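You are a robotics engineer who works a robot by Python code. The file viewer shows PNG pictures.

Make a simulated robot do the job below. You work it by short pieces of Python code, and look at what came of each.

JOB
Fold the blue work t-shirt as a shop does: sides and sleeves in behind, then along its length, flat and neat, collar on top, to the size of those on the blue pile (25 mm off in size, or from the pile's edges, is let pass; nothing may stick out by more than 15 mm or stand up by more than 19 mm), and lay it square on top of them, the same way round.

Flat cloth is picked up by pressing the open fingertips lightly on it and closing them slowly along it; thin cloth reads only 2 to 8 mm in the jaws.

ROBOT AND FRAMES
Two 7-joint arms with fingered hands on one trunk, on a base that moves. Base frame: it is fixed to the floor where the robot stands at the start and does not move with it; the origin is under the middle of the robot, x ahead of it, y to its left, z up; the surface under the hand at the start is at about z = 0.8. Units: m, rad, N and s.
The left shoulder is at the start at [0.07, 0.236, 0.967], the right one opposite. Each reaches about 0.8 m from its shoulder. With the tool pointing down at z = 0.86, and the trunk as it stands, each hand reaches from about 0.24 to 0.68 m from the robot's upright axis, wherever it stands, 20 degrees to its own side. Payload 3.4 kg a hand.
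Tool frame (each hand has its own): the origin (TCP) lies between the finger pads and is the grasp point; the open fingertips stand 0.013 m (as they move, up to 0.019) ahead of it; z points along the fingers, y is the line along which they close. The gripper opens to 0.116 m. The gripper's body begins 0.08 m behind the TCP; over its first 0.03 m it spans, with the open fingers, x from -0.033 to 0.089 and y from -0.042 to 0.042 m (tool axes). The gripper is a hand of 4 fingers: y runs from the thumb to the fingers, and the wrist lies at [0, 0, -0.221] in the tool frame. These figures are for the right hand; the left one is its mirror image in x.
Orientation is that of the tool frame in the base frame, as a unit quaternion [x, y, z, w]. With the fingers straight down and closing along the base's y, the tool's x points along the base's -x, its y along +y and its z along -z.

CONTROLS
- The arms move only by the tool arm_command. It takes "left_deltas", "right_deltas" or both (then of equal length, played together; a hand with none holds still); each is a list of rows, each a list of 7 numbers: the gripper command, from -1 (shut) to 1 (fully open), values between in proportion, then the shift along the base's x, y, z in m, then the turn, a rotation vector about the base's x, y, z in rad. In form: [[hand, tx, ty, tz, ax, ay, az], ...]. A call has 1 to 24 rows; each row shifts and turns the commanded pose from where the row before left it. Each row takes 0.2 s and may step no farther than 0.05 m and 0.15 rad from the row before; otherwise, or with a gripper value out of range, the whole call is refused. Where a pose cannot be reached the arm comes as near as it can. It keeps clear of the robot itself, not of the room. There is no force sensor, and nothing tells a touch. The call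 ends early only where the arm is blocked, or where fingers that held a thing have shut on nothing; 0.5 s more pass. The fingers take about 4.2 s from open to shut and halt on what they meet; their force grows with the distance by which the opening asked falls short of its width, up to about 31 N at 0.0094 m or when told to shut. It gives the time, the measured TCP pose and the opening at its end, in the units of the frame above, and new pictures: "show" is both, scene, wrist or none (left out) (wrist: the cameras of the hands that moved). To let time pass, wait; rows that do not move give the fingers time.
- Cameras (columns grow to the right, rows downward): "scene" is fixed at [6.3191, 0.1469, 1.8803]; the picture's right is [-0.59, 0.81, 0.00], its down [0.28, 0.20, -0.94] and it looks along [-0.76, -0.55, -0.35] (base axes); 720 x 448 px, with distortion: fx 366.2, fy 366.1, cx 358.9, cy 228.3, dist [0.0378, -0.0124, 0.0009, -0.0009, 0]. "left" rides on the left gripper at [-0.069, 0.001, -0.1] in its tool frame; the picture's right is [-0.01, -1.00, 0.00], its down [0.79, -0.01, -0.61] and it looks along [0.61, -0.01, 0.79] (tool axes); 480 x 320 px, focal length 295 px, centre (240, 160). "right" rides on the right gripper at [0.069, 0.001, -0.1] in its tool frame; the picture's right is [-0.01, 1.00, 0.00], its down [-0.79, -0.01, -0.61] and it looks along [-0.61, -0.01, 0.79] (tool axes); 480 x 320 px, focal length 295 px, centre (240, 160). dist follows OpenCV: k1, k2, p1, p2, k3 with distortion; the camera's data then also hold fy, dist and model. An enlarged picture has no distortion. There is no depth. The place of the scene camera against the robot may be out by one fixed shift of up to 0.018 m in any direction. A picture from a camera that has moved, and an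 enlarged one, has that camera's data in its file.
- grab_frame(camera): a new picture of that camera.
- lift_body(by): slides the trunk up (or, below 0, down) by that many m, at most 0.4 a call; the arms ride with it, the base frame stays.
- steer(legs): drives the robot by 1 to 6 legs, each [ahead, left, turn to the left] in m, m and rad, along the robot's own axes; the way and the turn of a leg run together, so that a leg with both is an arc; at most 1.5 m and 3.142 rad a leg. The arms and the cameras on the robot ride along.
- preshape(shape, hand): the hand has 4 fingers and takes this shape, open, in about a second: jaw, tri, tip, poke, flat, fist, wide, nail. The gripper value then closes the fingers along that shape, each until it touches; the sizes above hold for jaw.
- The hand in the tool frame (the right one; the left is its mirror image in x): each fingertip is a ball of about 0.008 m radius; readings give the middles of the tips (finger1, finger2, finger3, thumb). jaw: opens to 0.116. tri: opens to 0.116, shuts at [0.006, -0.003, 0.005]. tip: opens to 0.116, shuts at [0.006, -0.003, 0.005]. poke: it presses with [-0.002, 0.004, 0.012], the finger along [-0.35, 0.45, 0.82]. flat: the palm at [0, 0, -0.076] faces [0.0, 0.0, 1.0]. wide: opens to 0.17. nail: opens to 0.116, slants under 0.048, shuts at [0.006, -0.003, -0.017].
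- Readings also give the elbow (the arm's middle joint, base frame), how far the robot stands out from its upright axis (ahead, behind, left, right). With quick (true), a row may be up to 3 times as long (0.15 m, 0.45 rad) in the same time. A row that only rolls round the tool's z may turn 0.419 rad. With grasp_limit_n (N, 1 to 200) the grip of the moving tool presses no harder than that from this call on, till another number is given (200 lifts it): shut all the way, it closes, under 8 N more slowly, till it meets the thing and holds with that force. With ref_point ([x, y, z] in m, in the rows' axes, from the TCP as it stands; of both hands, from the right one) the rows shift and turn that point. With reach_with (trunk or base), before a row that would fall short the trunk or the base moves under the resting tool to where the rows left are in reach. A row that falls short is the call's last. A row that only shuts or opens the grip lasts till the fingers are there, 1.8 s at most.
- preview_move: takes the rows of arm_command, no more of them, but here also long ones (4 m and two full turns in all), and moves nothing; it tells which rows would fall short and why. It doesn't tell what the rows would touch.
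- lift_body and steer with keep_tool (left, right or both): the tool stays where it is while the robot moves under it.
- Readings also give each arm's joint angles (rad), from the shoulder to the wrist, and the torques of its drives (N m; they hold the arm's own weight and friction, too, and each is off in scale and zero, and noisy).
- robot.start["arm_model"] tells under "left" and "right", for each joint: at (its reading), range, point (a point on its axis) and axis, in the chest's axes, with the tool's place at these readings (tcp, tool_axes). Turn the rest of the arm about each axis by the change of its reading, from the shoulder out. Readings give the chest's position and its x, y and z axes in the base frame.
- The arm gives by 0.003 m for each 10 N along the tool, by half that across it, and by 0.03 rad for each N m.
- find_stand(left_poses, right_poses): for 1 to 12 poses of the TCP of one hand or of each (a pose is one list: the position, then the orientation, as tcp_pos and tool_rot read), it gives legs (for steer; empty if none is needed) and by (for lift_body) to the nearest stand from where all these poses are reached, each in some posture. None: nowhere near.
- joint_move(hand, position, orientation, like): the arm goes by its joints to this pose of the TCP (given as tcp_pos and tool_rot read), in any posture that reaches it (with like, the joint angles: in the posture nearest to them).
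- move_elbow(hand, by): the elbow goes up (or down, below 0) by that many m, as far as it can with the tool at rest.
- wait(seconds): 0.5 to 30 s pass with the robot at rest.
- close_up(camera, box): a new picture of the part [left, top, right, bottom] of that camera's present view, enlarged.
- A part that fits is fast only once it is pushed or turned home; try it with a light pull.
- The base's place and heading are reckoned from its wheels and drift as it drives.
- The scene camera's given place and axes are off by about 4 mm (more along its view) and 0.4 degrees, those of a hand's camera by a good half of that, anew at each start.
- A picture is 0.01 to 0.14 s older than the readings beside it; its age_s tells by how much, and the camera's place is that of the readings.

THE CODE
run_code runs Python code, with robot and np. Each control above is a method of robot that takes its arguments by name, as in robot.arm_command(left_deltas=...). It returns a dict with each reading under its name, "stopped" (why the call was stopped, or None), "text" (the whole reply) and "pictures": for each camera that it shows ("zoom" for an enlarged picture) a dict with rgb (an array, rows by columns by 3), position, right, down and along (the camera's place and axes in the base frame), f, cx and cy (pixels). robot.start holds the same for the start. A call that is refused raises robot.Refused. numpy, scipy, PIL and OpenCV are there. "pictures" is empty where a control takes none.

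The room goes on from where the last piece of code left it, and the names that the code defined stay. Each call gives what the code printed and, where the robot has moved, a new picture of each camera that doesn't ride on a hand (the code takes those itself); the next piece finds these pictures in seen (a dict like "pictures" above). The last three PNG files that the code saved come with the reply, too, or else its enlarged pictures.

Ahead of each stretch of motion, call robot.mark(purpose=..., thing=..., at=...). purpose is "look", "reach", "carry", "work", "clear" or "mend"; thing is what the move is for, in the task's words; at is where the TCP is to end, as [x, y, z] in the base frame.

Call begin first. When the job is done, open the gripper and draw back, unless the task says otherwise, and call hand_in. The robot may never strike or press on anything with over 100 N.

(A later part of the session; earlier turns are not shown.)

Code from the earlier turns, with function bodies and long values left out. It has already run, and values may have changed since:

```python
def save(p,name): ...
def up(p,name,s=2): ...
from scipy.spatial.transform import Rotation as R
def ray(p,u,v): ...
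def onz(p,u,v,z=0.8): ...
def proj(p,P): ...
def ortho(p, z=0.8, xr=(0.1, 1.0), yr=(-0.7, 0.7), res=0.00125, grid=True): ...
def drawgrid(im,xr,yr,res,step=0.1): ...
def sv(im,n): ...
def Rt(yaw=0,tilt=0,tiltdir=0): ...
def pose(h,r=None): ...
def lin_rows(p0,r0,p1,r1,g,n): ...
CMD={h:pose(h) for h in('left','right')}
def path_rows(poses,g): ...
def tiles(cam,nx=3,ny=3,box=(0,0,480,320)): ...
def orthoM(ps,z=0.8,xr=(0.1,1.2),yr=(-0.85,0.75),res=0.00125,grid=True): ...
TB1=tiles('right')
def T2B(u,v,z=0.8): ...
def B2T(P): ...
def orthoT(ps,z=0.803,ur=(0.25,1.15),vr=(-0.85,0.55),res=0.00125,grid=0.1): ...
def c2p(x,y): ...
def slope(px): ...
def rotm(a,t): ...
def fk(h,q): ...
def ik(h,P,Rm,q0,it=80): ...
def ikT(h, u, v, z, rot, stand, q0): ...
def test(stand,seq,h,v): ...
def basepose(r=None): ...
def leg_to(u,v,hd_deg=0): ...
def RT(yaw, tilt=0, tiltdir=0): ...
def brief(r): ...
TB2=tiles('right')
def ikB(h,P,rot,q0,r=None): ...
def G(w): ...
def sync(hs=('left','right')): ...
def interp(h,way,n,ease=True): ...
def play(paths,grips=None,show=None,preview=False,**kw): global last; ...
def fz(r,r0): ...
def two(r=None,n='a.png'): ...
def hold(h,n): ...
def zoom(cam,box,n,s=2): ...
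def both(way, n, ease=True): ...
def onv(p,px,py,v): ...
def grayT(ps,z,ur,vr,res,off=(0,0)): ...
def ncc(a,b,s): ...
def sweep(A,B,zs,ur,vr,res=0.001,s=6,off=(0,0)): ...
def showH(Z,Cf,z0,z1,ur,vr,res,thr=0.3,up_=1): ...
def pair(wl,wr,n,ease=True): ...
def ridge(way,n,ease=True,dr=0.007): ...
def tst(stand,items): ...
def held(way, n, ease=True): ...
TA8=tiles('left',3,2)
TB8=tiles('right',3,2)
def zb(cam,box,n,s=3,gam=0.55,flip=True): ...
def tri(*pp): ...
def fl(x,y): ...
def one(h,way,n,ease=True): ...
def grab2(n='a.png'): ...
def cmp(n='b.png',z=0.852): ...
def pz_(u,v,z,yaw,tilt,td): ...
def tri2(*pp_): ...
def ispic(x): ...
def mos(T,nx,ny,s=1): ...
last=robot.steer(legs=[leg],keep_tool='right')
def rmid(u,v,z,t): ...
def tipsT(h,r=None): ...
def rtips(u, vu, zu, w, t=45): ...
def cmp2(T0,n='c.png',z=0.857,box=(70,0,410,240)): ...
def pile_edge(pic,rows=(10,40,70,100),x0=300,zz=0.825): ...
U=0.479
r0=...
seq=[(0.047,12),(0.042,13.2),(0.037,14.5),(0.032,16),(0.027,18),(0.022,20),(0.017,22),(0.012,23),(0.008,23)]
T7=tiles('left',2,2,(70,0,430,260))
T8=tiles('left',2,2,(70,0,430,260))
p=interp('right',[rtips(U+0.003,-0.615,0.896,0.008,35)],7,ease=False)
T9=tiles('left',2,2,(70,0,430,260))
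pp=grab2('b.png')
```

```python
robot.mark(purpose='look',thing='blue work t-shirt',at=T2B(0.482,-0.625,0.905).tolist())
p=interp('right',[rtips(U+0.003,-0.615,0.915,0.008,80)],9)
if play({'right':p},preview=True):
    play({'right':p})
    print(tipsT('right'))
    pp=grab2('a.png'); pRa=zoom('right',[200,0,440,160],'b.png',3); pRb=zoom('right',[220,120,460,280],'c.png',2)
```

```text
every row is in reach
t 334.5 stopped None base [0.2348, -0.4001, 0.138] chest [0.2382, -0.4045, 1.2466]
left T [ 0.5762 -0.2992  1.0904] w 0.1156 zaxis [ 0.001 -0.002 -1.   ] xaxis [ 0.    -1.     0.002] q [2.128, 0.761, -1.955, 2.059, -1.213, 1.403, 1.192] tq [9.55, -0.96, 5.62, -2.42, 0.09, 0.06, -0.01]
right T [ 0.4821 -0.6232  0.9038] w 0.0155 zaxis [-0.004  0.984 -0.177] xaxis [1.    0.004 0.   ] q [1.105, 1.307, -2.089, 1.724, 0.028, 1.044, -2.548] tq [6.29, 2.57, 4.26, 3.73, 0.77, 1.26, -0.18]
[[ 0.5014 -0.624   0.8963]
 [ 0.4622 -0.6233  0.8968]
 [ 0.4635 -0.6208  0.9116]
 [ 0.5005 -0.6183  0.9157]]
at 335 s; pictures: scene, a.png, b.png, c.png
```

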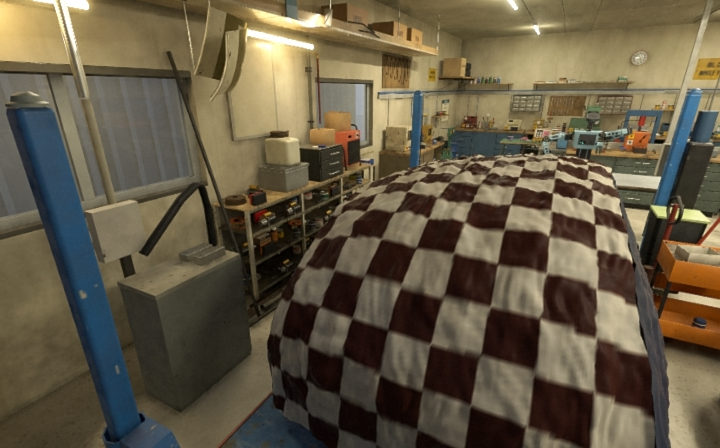

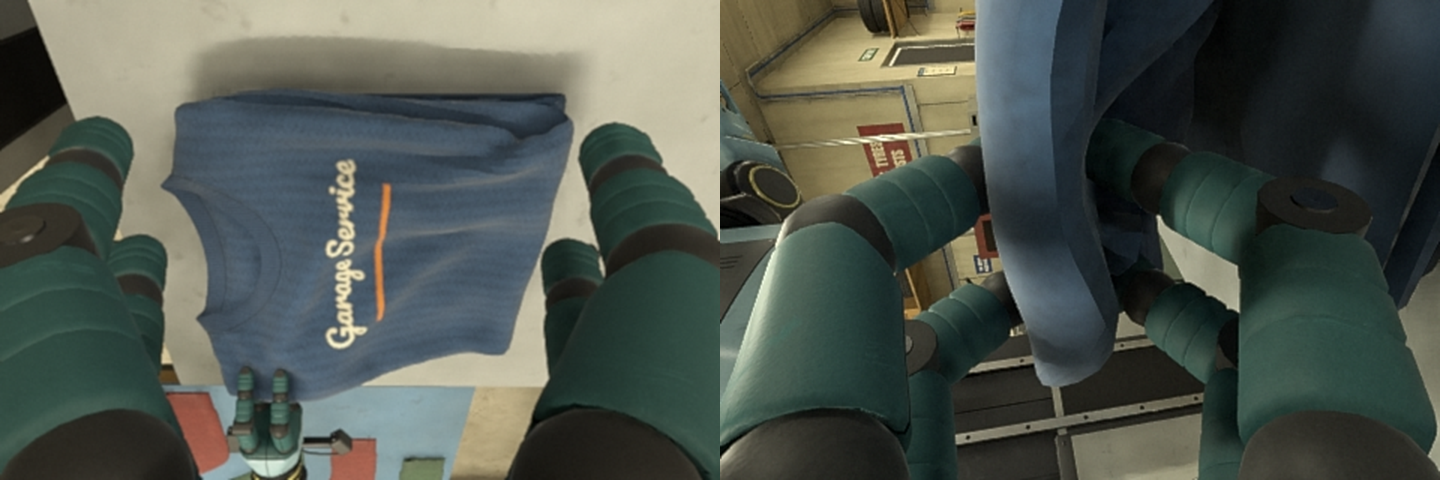

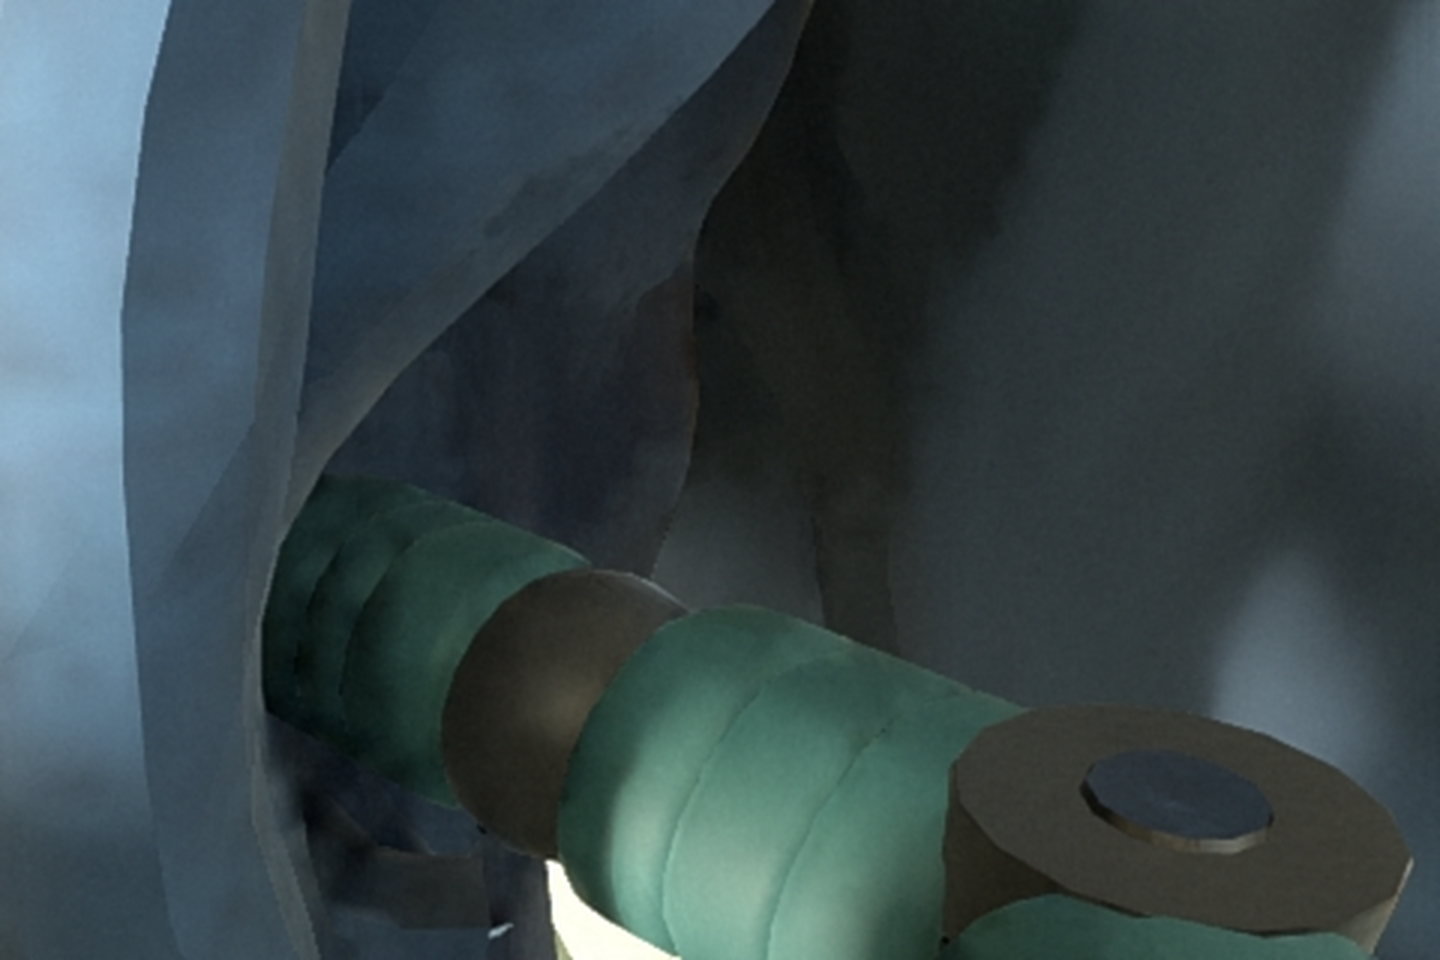

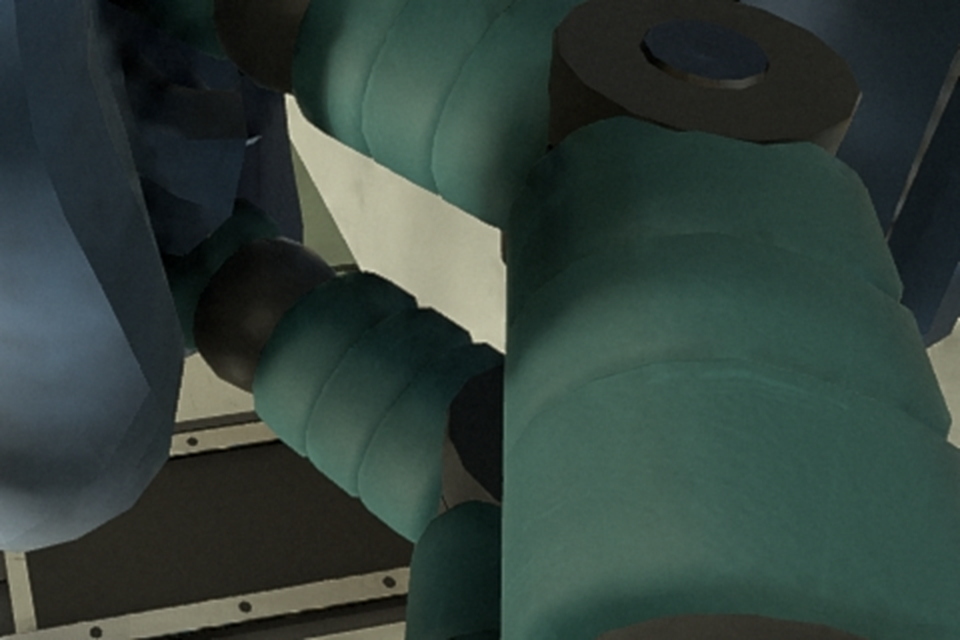

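```python
ur=(0.36,0.82); vr=(-0.70,-0.28)
sv(np.hstack([orthoT(t,0.83,ur,vr,0.0006,0.05) for t in (TB1,TB2)]),'a.png')
sv(np.hstack([orthoT(t,0.83,ur,vr,0.0006,0.05) for t in (TA8,TB8)]),'b.png')
print(B2T(onz(pRa,695/3,300/3,0.838)),B2T(onz(pRa,810/3,5/3,0.838)),B2T(onz(pRa,655/3,570/3,0.838)),B2T(onz(pRa,820/3,580/3,0.83)))
```

```text
[ 0.49251109 -0.53891188  0.838     ] [ 0.5233361  -0.55428925  0.838     ] [ 0.46101214 -0.53879196  0.838     ] [ 0.4701425  -0.56268124  0.83      ]
at 335 s; pictures: a.png, b.png
```

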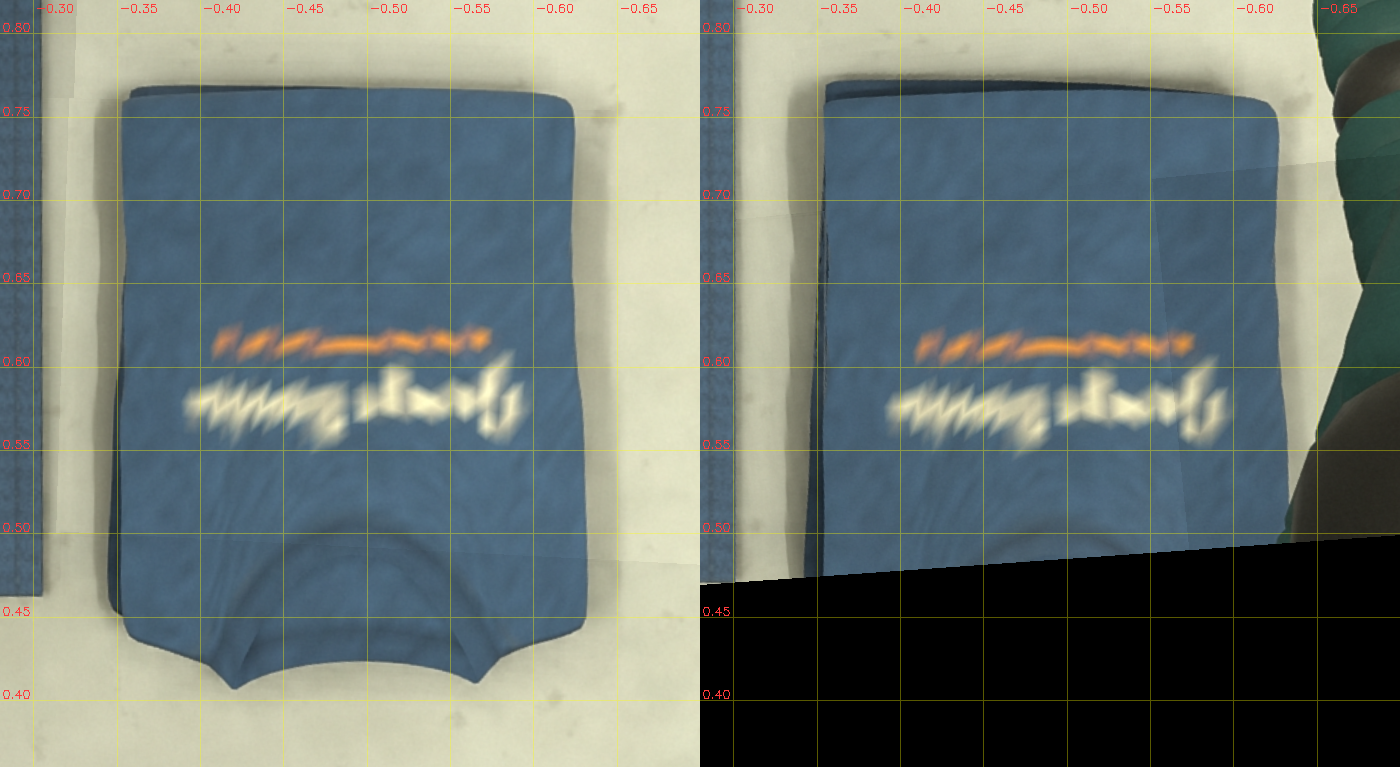

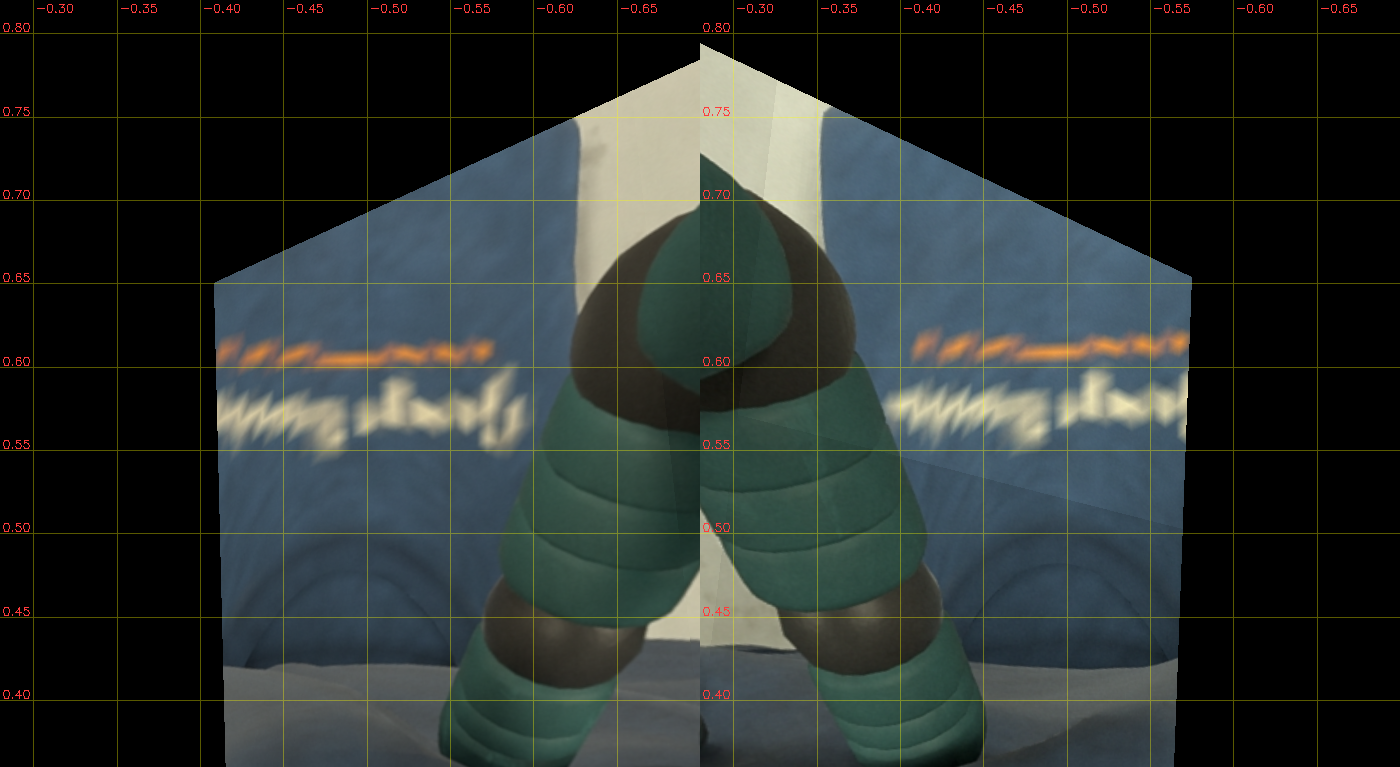

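```python
robot.mark(purpose='mend',thing='blue work t-shirt',at=T2B(0.527,-0.444,0.862).tolist())
pa=one('left',[(0.527,-0.444,0.915,90,2.5),(0.527,-0.444,0.878,90,2.5)],12)
pa['right']=interp('right',[rtips(U+0.003,-0.608,0.880,0.008,45)],12)
if play(pa,{'left':G(0.054)},preview=True):
    play(pa,{'left':G(0.054)})
    r0=last
    play(one('left',[(0.527,-0.444,0.8612,90,2.5)],4))
    print(tipsT('left'),fz(last,r0)); print(last['left_fingertips'],r0['left_fingertips'])
    pp=grab2('b.png'); print(pile_edge(pp['right'],x0=330))
```

```text
every row is in reach
t 337.9 stopped None base [0.2348, -0.4001, 0.138] chest [0.2382, -0.4054, 1.2479]
left T [ 0.5278 -0.4436  0.8782] w 0.0536 zaxis [ 0.041 -0.001 -0.999] xaxis [-0.002 -1.     0.001] q [1.691, 0.129, -2.149, 1.854, -1.662, 1.002, 1.728] tq [10.24, 0.28, 5.26, -0.61, -0.06, -0.03, 0.0]
right T [ 0.4829 -0.621   0.8749] w 0.0155 zaxis [-0.003  0.707 -0.707] xaxis [ 1.     0.002 -0.002] q [1.442, 1.428, -2.217, 2.107, -0.984, 0.565, -1.555] tq [6.45, 0.67, 5.01, 4.94, 0.4, 0.05, -0.07]
t 339.1 stopped None base [0.2348, -0.4001, 0.138] chest [0.2379, -0.4054, 1.2479]
left T [ 0.5278 -0.4437  0.8631] w 0.054 zaxis [ 0.041 -0.001 -0.999] xaxis [-0.002 -1.     0.001] q [1.658, 0.115, -2.169, 1.826, -1.689, 0.983, 1.733] tq [9.47, 0.08, 4.59, -1.33, -0.07, -0.08, -0.02]
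right T [ 0.4827 -0.6209  0.875 ] w 0.0155 zaxis [-0.004  0.707 -0.707] xaxis [ 1.     0.004 -0.001] q [1.442, 1.426, -2.217, 2.107, -0.984, 0.567, -1.555] tq [5.75, -0.18, 5.19, 4.37, 0.56, -0.02, -0.14]
[[ 0.4928 -0.4247  0.8564]
 [ 0.4926 -0.4623  0.8577]
 [ 0.5633 -0.4625  0.8606]
 [ 0.5631 -0.4248  0.8596]] {'left': 2.6, 'right': 1.5}
[[-0.0189, 0.0353, 0.0052], [0.0187, 0.0353, 0.004], [0.0187, -0.0354, 0.004], [-0.019, -0.0351, 0.0049]] [[-0.0189, 0.0353, 0.0052], [0.0187, 0.0353, 0.004], [0.0187, -0.0354, 0.004], [-0.019, -0.0351, 0.0049]]
[(383, (0.531, -0.6462)), (387, (0.5214, -0.6505)), (381, (0.5102, -0.6515)), (376, (0.4978, -0.653))]
at 339 s; pictures: scene, b.png
```

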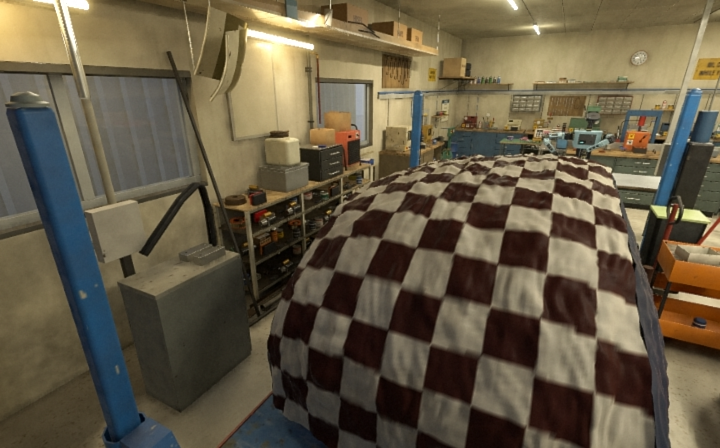

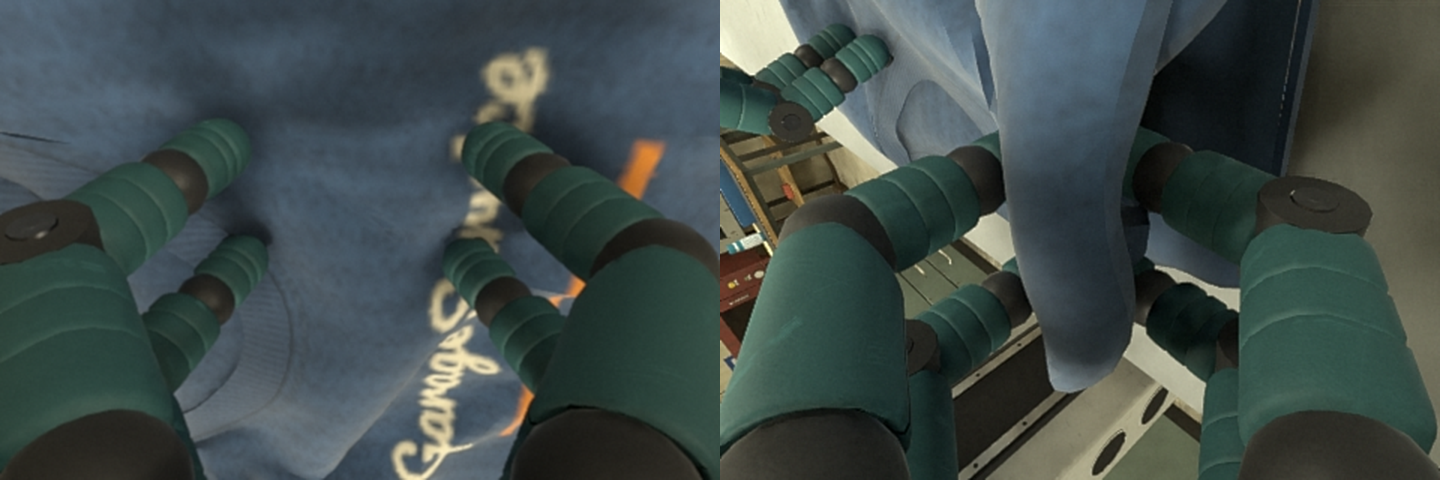

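```python
def rotC(pose0,ang,C=(0.74,-0.50),turn=True,dz=0):
    Cb=T2B(C[0],C[1],0); Rz=R.from_euler('z',np.radians(ang))
    P=Cb+Rz.apply(pose0[0]-Cb)+np.array([0,0,dz]); return (P,Rz*pose0[1] if turn else pose0[1])
L0=CMD['left']; R0=CMD['right']; n=7
pA=robot.grab_frame(camera='left')['pictures']['left']
pa={'left':[L0]+[rotC(L0,4.7*k/n,dz=0.0005) for k in range(1,n+1)],'right':[R0]+[rotC(R0,4.7*k/n) for k in range(1,n+1)]}
play(pa); print(tipsT('left'),fz(last,r0))
pB=robot.grab_frame(camera='left')['pictures']['left']
sv(np.hstack([orthoT([x],0.855,(0.43,0.63),(-0.64,-0.37),0.0004,0.02) for x in(pA,pB)]),'a.png')
pp=grab2('b.png'); print(pile_edge(pp['right'],rows=(40,70,100),x0=310))
```

```text
t 342.2 stopped None base [0.2348, -0.4001, 0.138] chest [0.2382, -0.4053, 1.2454]
left T [ 0.5238 -0.4615  0.862 ] w 0.0544 zaxis [ 0.043  0.007 -0.999] xaxis [ 0.077 -0.997 -0.004] q [1.66, 0.044, -2.161, 1.784, -1.66, 0.993, 1.831] tq [10.32, 0.68, 5.8, -0.21, 0.13, -0.12, -0.09]
right T [ 0.493  -0.6411  0.875 ] w 0.0155 zaxis [-0.062  0.706 -0.706] xaxis [ 0.997  0.082 -0.006] q [1.443, 1.414, -2.173, 2.014, -0.897, 0.703, -1.684] tq [6.22, 0.05, 5.35, 3.85, 0.44, 0.1, -0.13]
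[[ 0.4874 -0.4452  0.8558]
 [ 0.4902 -0.4828  0.8564]
 [ 0.5606 -0.4774  0.8595]
 [ 0.5575 -0.4398  0.8587]] {'left': -1.1, 'right': 1.1}
[(329, (0.5271, -0.6443)), (335, (0.5159, -0.6506)), (334, (0.5024, -0.6541))]
at 342 s; pictures: scene, a.png, b.png
```

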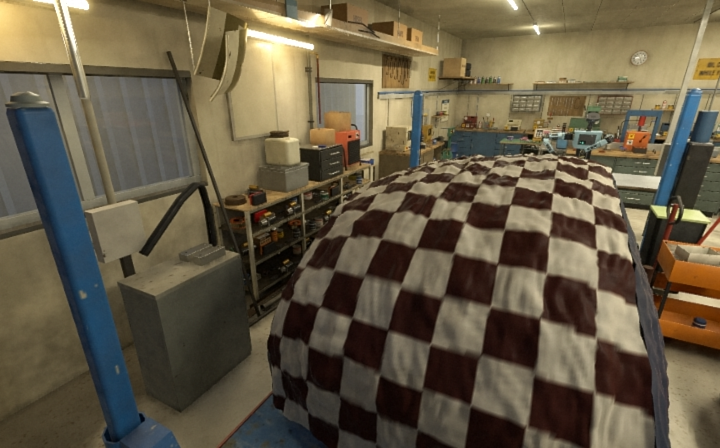

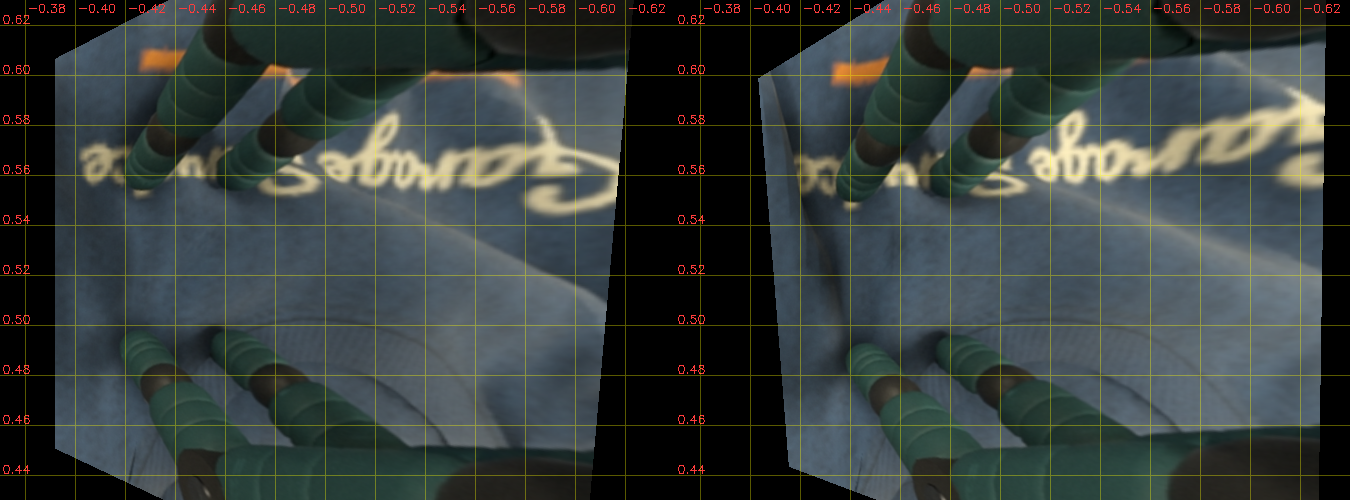

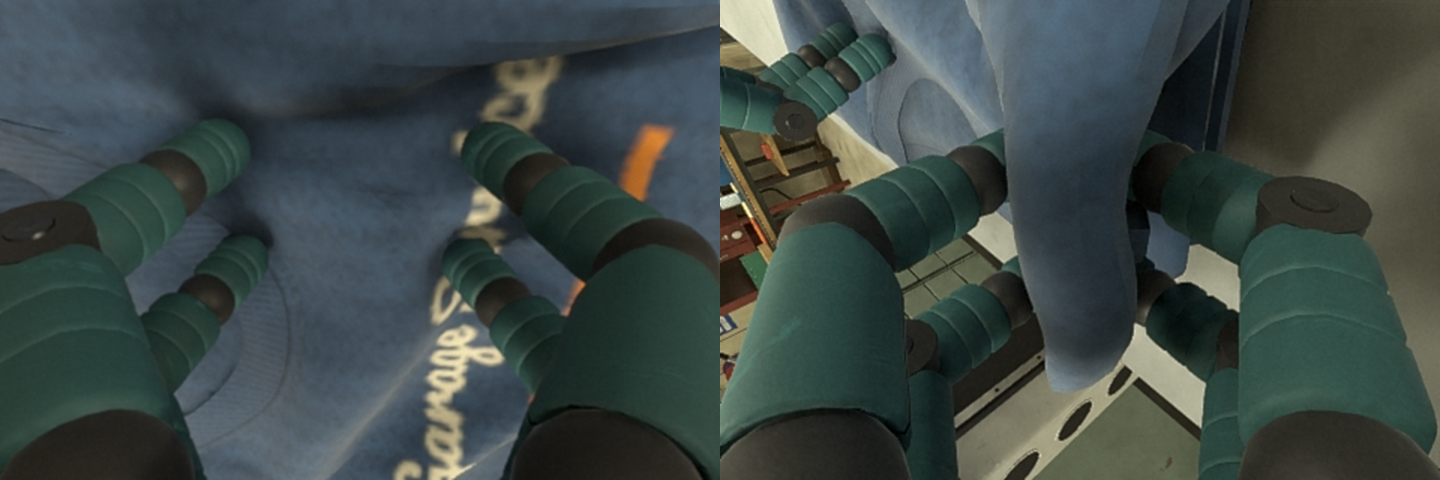

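```python
pa={'left':[CMD['left']]+[rotC(L0,4.7+4.7*k/n,dz=0.001) for k in range(1,n+1)],'right':[CMD['right']]+[rotC(R0,4.7+4.7*k/n) for k in range(1,n+1)]}
play(pa); print(tipsT('left'),fz(last,r0))
pp=grab2('c.png'); print(pile_edge(pp['right'],rows=(40,70,100),x0=290))
PL=CMD['left']
pa={'left':interp('left',[(PL[0]+np.array([0,0,0.035]),PL[1]),(T2B(0.575,-0.32,1.09),RT(90))],10)}
play(pa,{'left':[G(0.054)]*2+[1]*8})
TLj=tiles('left',4,3,(70,0,430,280))
sv(np.hstack([orthoT(t,0.857,(0.36,0.80),(-0.72,-0.30),0.0006,0.05) for t in(T9,TLj)]),'a.png')
zoom('left',[110,10,400,110],'b.png',3)
```

```text
t 344.3 stopped None base [0.2348, -0.4001, 0.138] chest [0.2383, -0.4055, 1.2454]
left T [ 0.5211 -0.4794  0.8623] w 0.054 zaxis [ 0.044  0.01  -0.999] xaxis [ 0.161 -0.987 -0.003] q [1.641, -0.009, -2.138, 1.731, -1.642, 1.016, 1.916] tq [9.75, 0.16, 5.89, -0.26, 0.0, -0.1, -0.02]
right T [ 0.5053 -0.6611  0.8745] w 0.0155 zaxis [-0.117  0.701 -0.704] xaxis [ 0.987  0.158 -0.006] q [1.44, 1.377, -2.138, 1.902, -0.831, 0.826, -1.796] tq [7.33, 0.17, 5.85, 3.08, 0.5, 0.16, -0.1]
[[ 0.4835 -0.4662  0.856 ]
 [ 0.4894 -0.5035  0.8567]
 [ 0.5591 -0.4921  0.8598]
 [ 0.5528 -0.4549  0.859 ]] {'left': -0.2, 'right': -1.0}
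[(311, (0.5369, -0.6535)), (305, (0.5229, -0.6545)), (312, (0.5105, -0.6628))]
t 347.3 stopped None base [0.2348, -0.4001, 0.138] chest [0.2381, -0.4046, 1.2475]
left T [ 0.5757 -0.3196  1.0905] w 0.1159 zaxis [ 0.003 -0.    -1.   ] xaxis [ 0.002 -1.     0.   ] q [2.077, 0.7, -1.897, 2.033, -1.227, 1.415, 1.246] tq [9.64, -1.28, 5.98, -2.85, 0.14, 0.06, -0.07]
right T [ 0.5053 -0.6609  0.8745] w 0.0155 zaxis [-0.115  0.699 -0.706] xaxis [ 0.988  0.157 -0.005] q [1.433, 1.372, -2.138, 1.895, -0.824, 0.822, -1.805] tq [7.63, 0.58, 5.74, 3.49, 0.53, 0.19, -0.12]
at 347 s; pictures: scene, c.png, a.png, b.png
```

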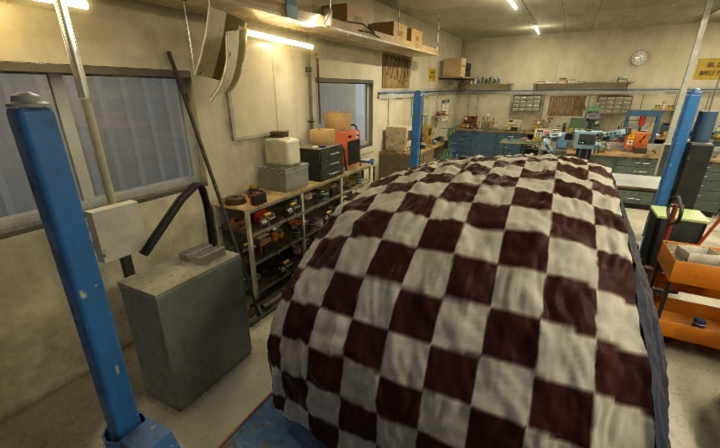

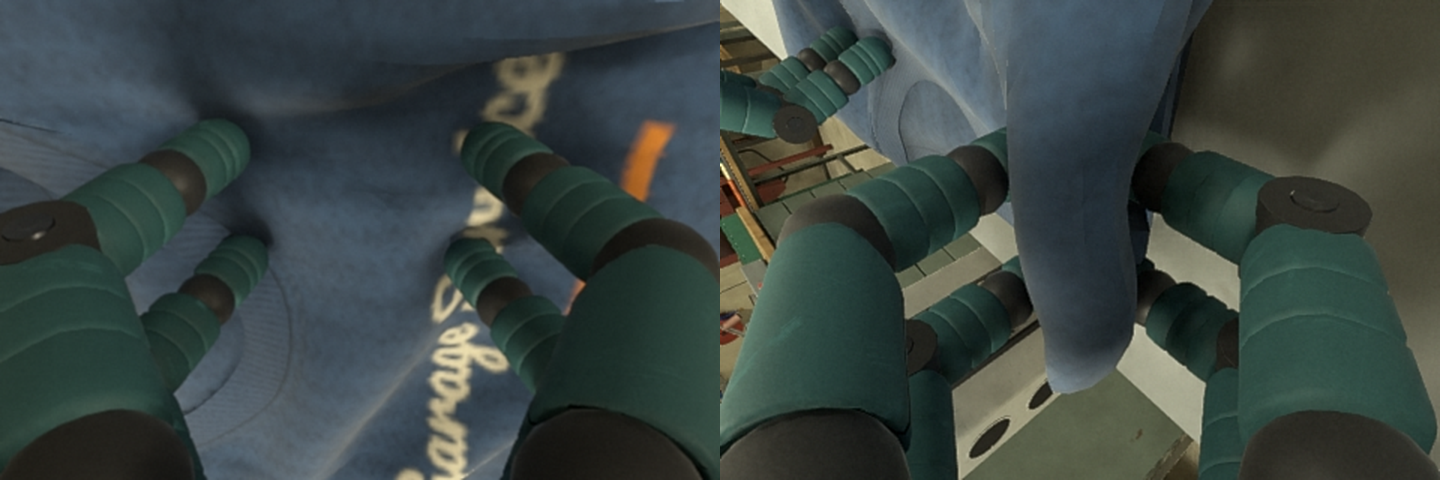

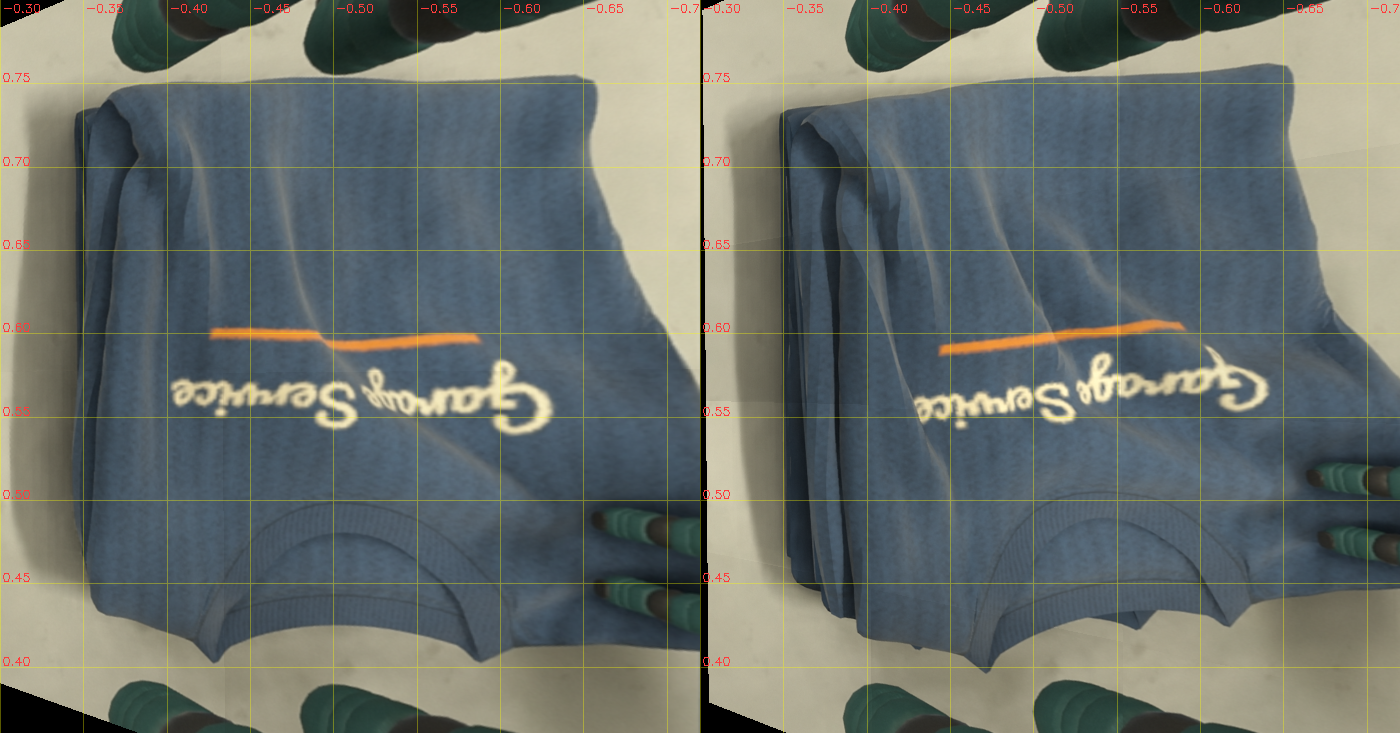

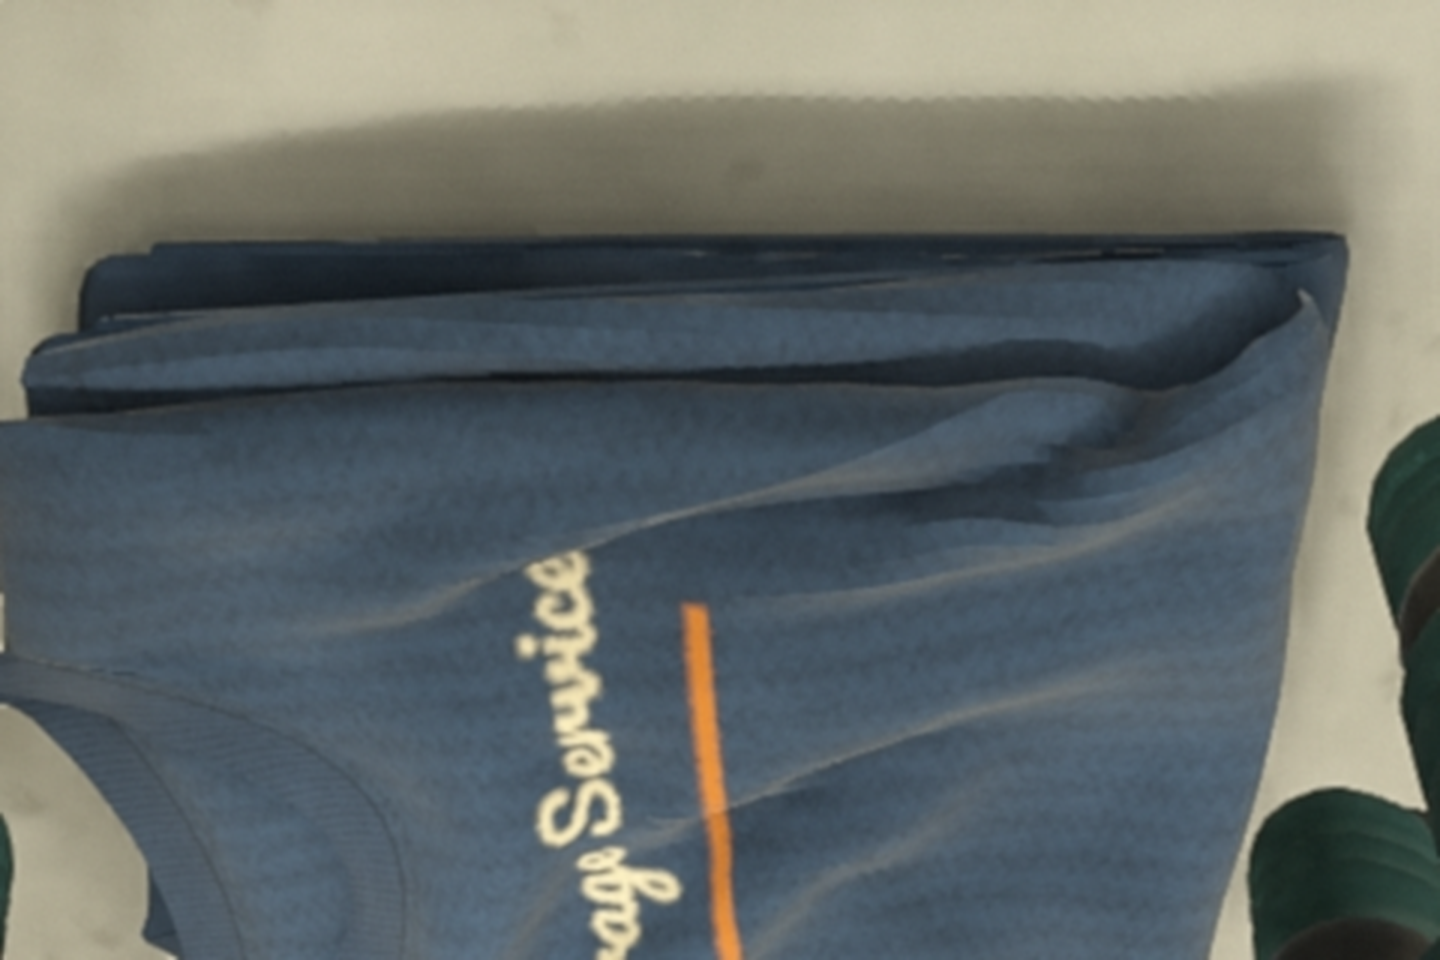

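```python
def rpose(u,v,z,t,yaw=0):
    q=R.from_euler('z',np.radians(yaw))*RT(180,t,90); return (T2B(u,v,z)-q.apply([0,0,0.005]),q)
cur=B2T(CMD['right'][0]+CMD['right'][1].apply([0,0,0.005])); print(cur)
a_=rpose(cur[0],cur[1],cur[2],50,9.4)
b_=rpose(cur[0]+0.004,cur[1]-0.026,cur[2]-0.004,60,7)
p=[CMD['right'],a_,a_,a_,a_,a_,a_]
play({'right':p},{'right':G(0.024)})
print(last['right_width'])
pp=grab2('c.png')
play({'right':interp('right',[b_],6)},{'right':G(0.028)})
print(tipsT('right'))
pp=grab2('a.png'); pRa=zoom('right',[120,0,420,200],'b.png',3)
```

```text
[ 0.50448945 -0.65705923  0.87151472]
t 348.6 stopped None base [0.2348, -0.4001, 0.138] chest [0.2382, -0.4047, 1.2475]
left T [ 0.5758 -0.3198  1.0902] w 0.1159 zaxis [ 0.003  0.003 -1.   ] xaxis [ 0.002 -1.    -0.003] q [2.077, 0.698, -1.897, 2.033, -1.227, 1.415, 1.248] tq [9.86, -0.78, 5.79, -2.4, 0.02, 0.05, -0.01]
right T [ 0.5052 -0.662   0.874 ] w 0.0234 zaxis [-0.128  0.756 -0.642] xaxis [ 0.986  0.166 -0.001] q [1.375, 1.354, -2.112, 1.826, -0.679, 0.866, -1.957] tq [7.69, 0.97, 5.6, 3.64, 0.67, 0.35, -0.11]
0.0234
t 350.6 stopped None base [0.2348, -0.4001, 0.138] chest [0.2382, -0.4047, 1.2475]
left T [ 0.5758 -0.3198  1.0903] w 0.1159 zaxis [ 0.003  0.003 -1.   ] xaxis [ 0.002 -1.    -0.003] q [2.077, 0.698, -1.897, 2.033, -1.227, 1.415, 1.248] tq [9.78, -0.96, 5.98, -2.55, 0.08, 0.0, -0.04]
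right T [ 0.5092 -0.6882  0.8696] w 0.027 zaxis [-0.106  0.861 -0.497] xaxis [ 0.993  0.12  -0.005] q [1.23, 1.319, -2.059, 1.609, -0.375, 1.031, -2.251] tq [7.86, 2.62, 5.21, 3.13, 0.65, 0.76, -0.12]
[[ 0.5286 -0.6925  0.848 ]
 [ 0.4908 -0.696   0.8485]
 [ 0.4887 -0.6753  0.8867]
 [ 0.5249 -0.6712  0.8865]]
at 351 s; pictures: scene, c.png, a.png, b.png
```

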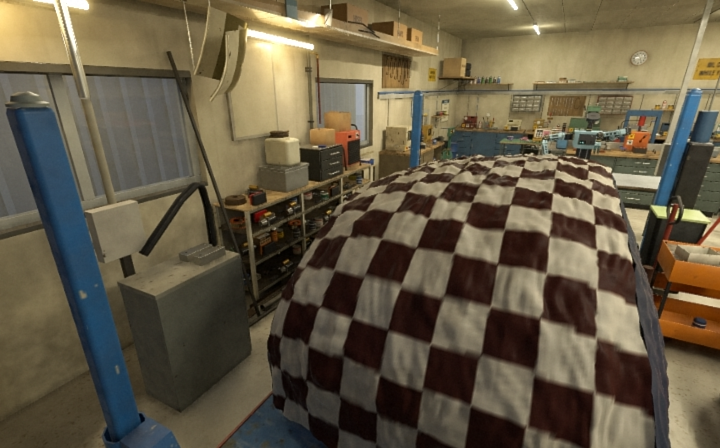

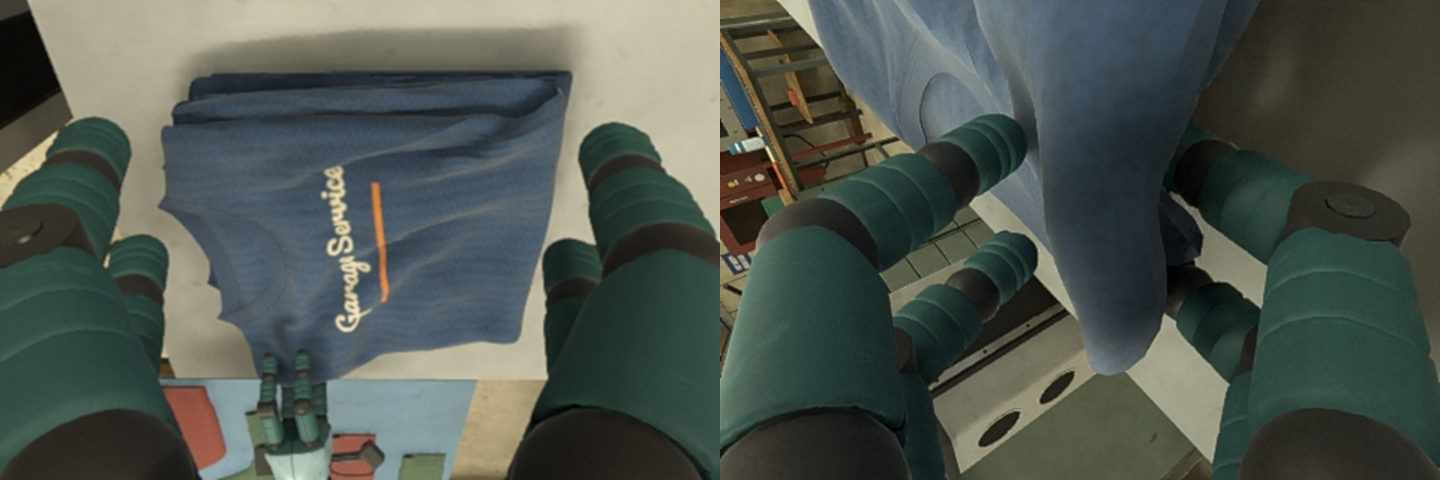

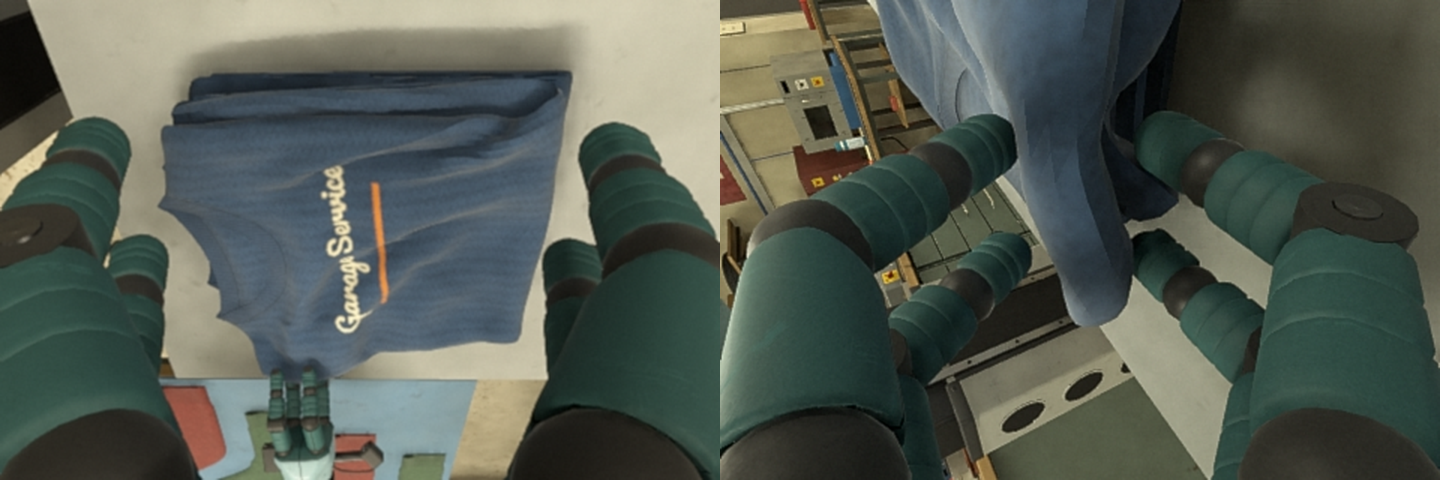

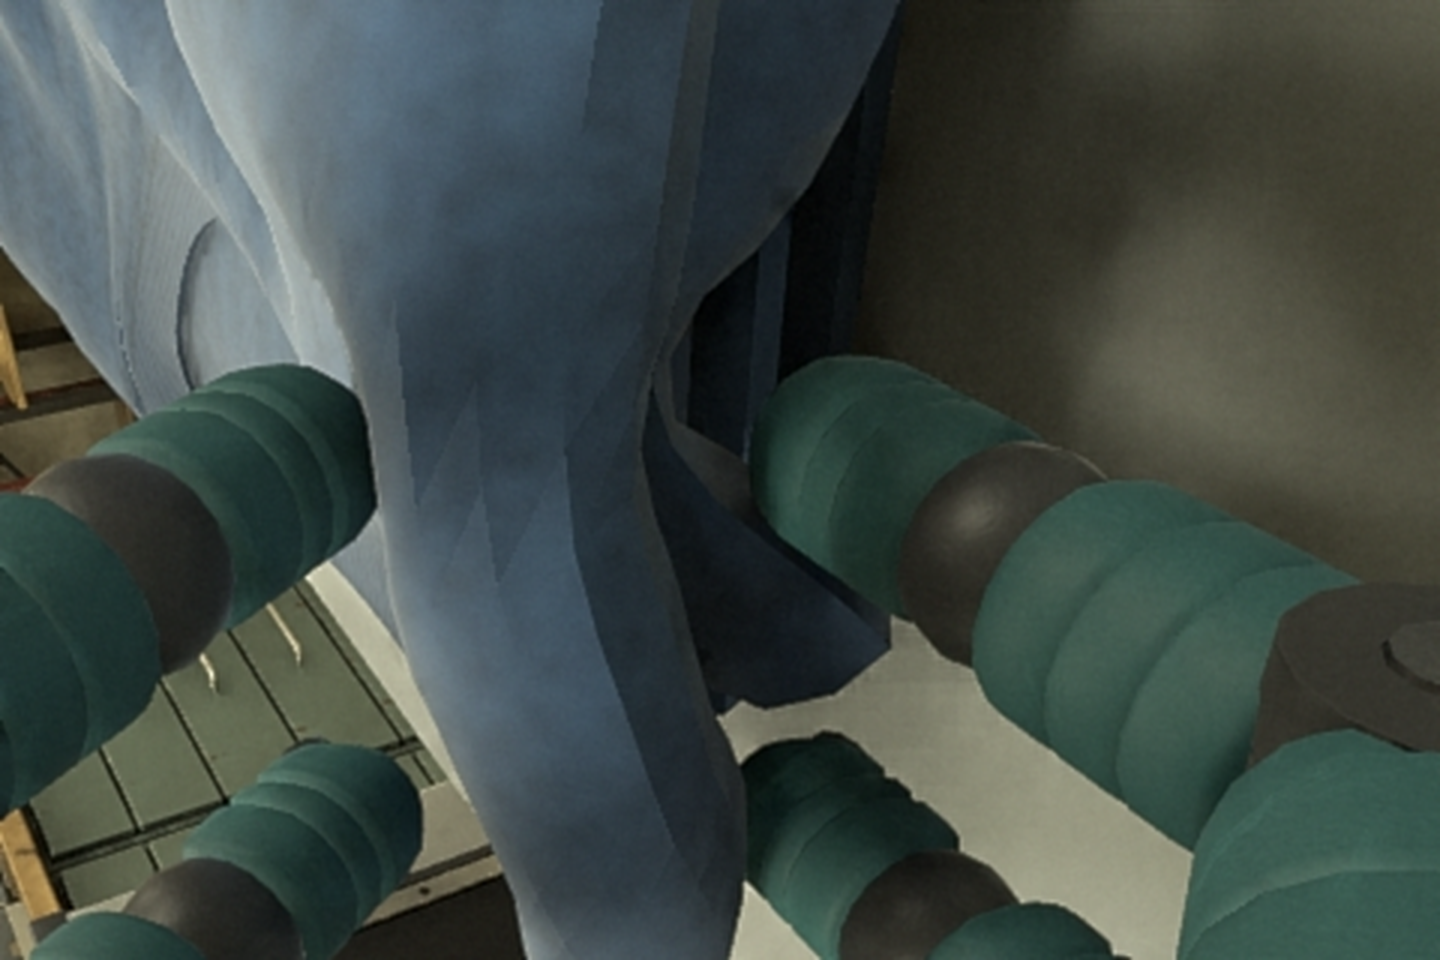

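```python
robot.mark(purpose='look',thing='blue work t-shirt',at=T2B(0.60,-0.755,0.925).tolist())
pR_before=pRa
p=interp('right',[rpose(0.512,-0.728,0.875,60,5),rpose(0.60,-0.755,0.925,48,0)],8)
if play({'right':p},{'right':G(0.07)},preview=True):
    play({'right':p},{'right':G(0.07)})
    pp=grab2('a.png'); pRc=zoom('right',[90,0,390,240],'b.png',3)
    TLk=tiles('left',3,3,(70,0,430,300))
    sv(orthoT(TLk,0.86,(0.36,0.80),(-0.76,-0.32),0.0005,0.05),'c.png')
```

```text
every row is in reach
t 353.1 stopped None base [0.2348, -0.4001, 0.138] chest [0.2385, -0.4048, 1.2475]
left T [ 0.5759 -0.3201  1.0902] w 0.1159 zaxis [ 0.003  0.003 -1.   ] xaxis [ 0.002 -1.    -0.003] q [2.077, 0.698, -1.897, 2.035, -1.227, 1.415, 1.25] tq [9.94, -0.38, 5.8, -2.38, 0.07, 0.02, -0.02]
right T [ 0.6002 -0.7598  0.9276] w 0.0716 zaxis [-0.006  0.745 -0.667] xaxis [ 1.     0.004 -0.004] q [1.421, 1.342, -1.934, 1.471, -0.611, 1.152, -1.894] tq [9.3, 1.17, 6.81, 1.84, 0.73, 0.26, -0.07]
at 353 s; pictures: scene, a.png, b.png, c.png
```

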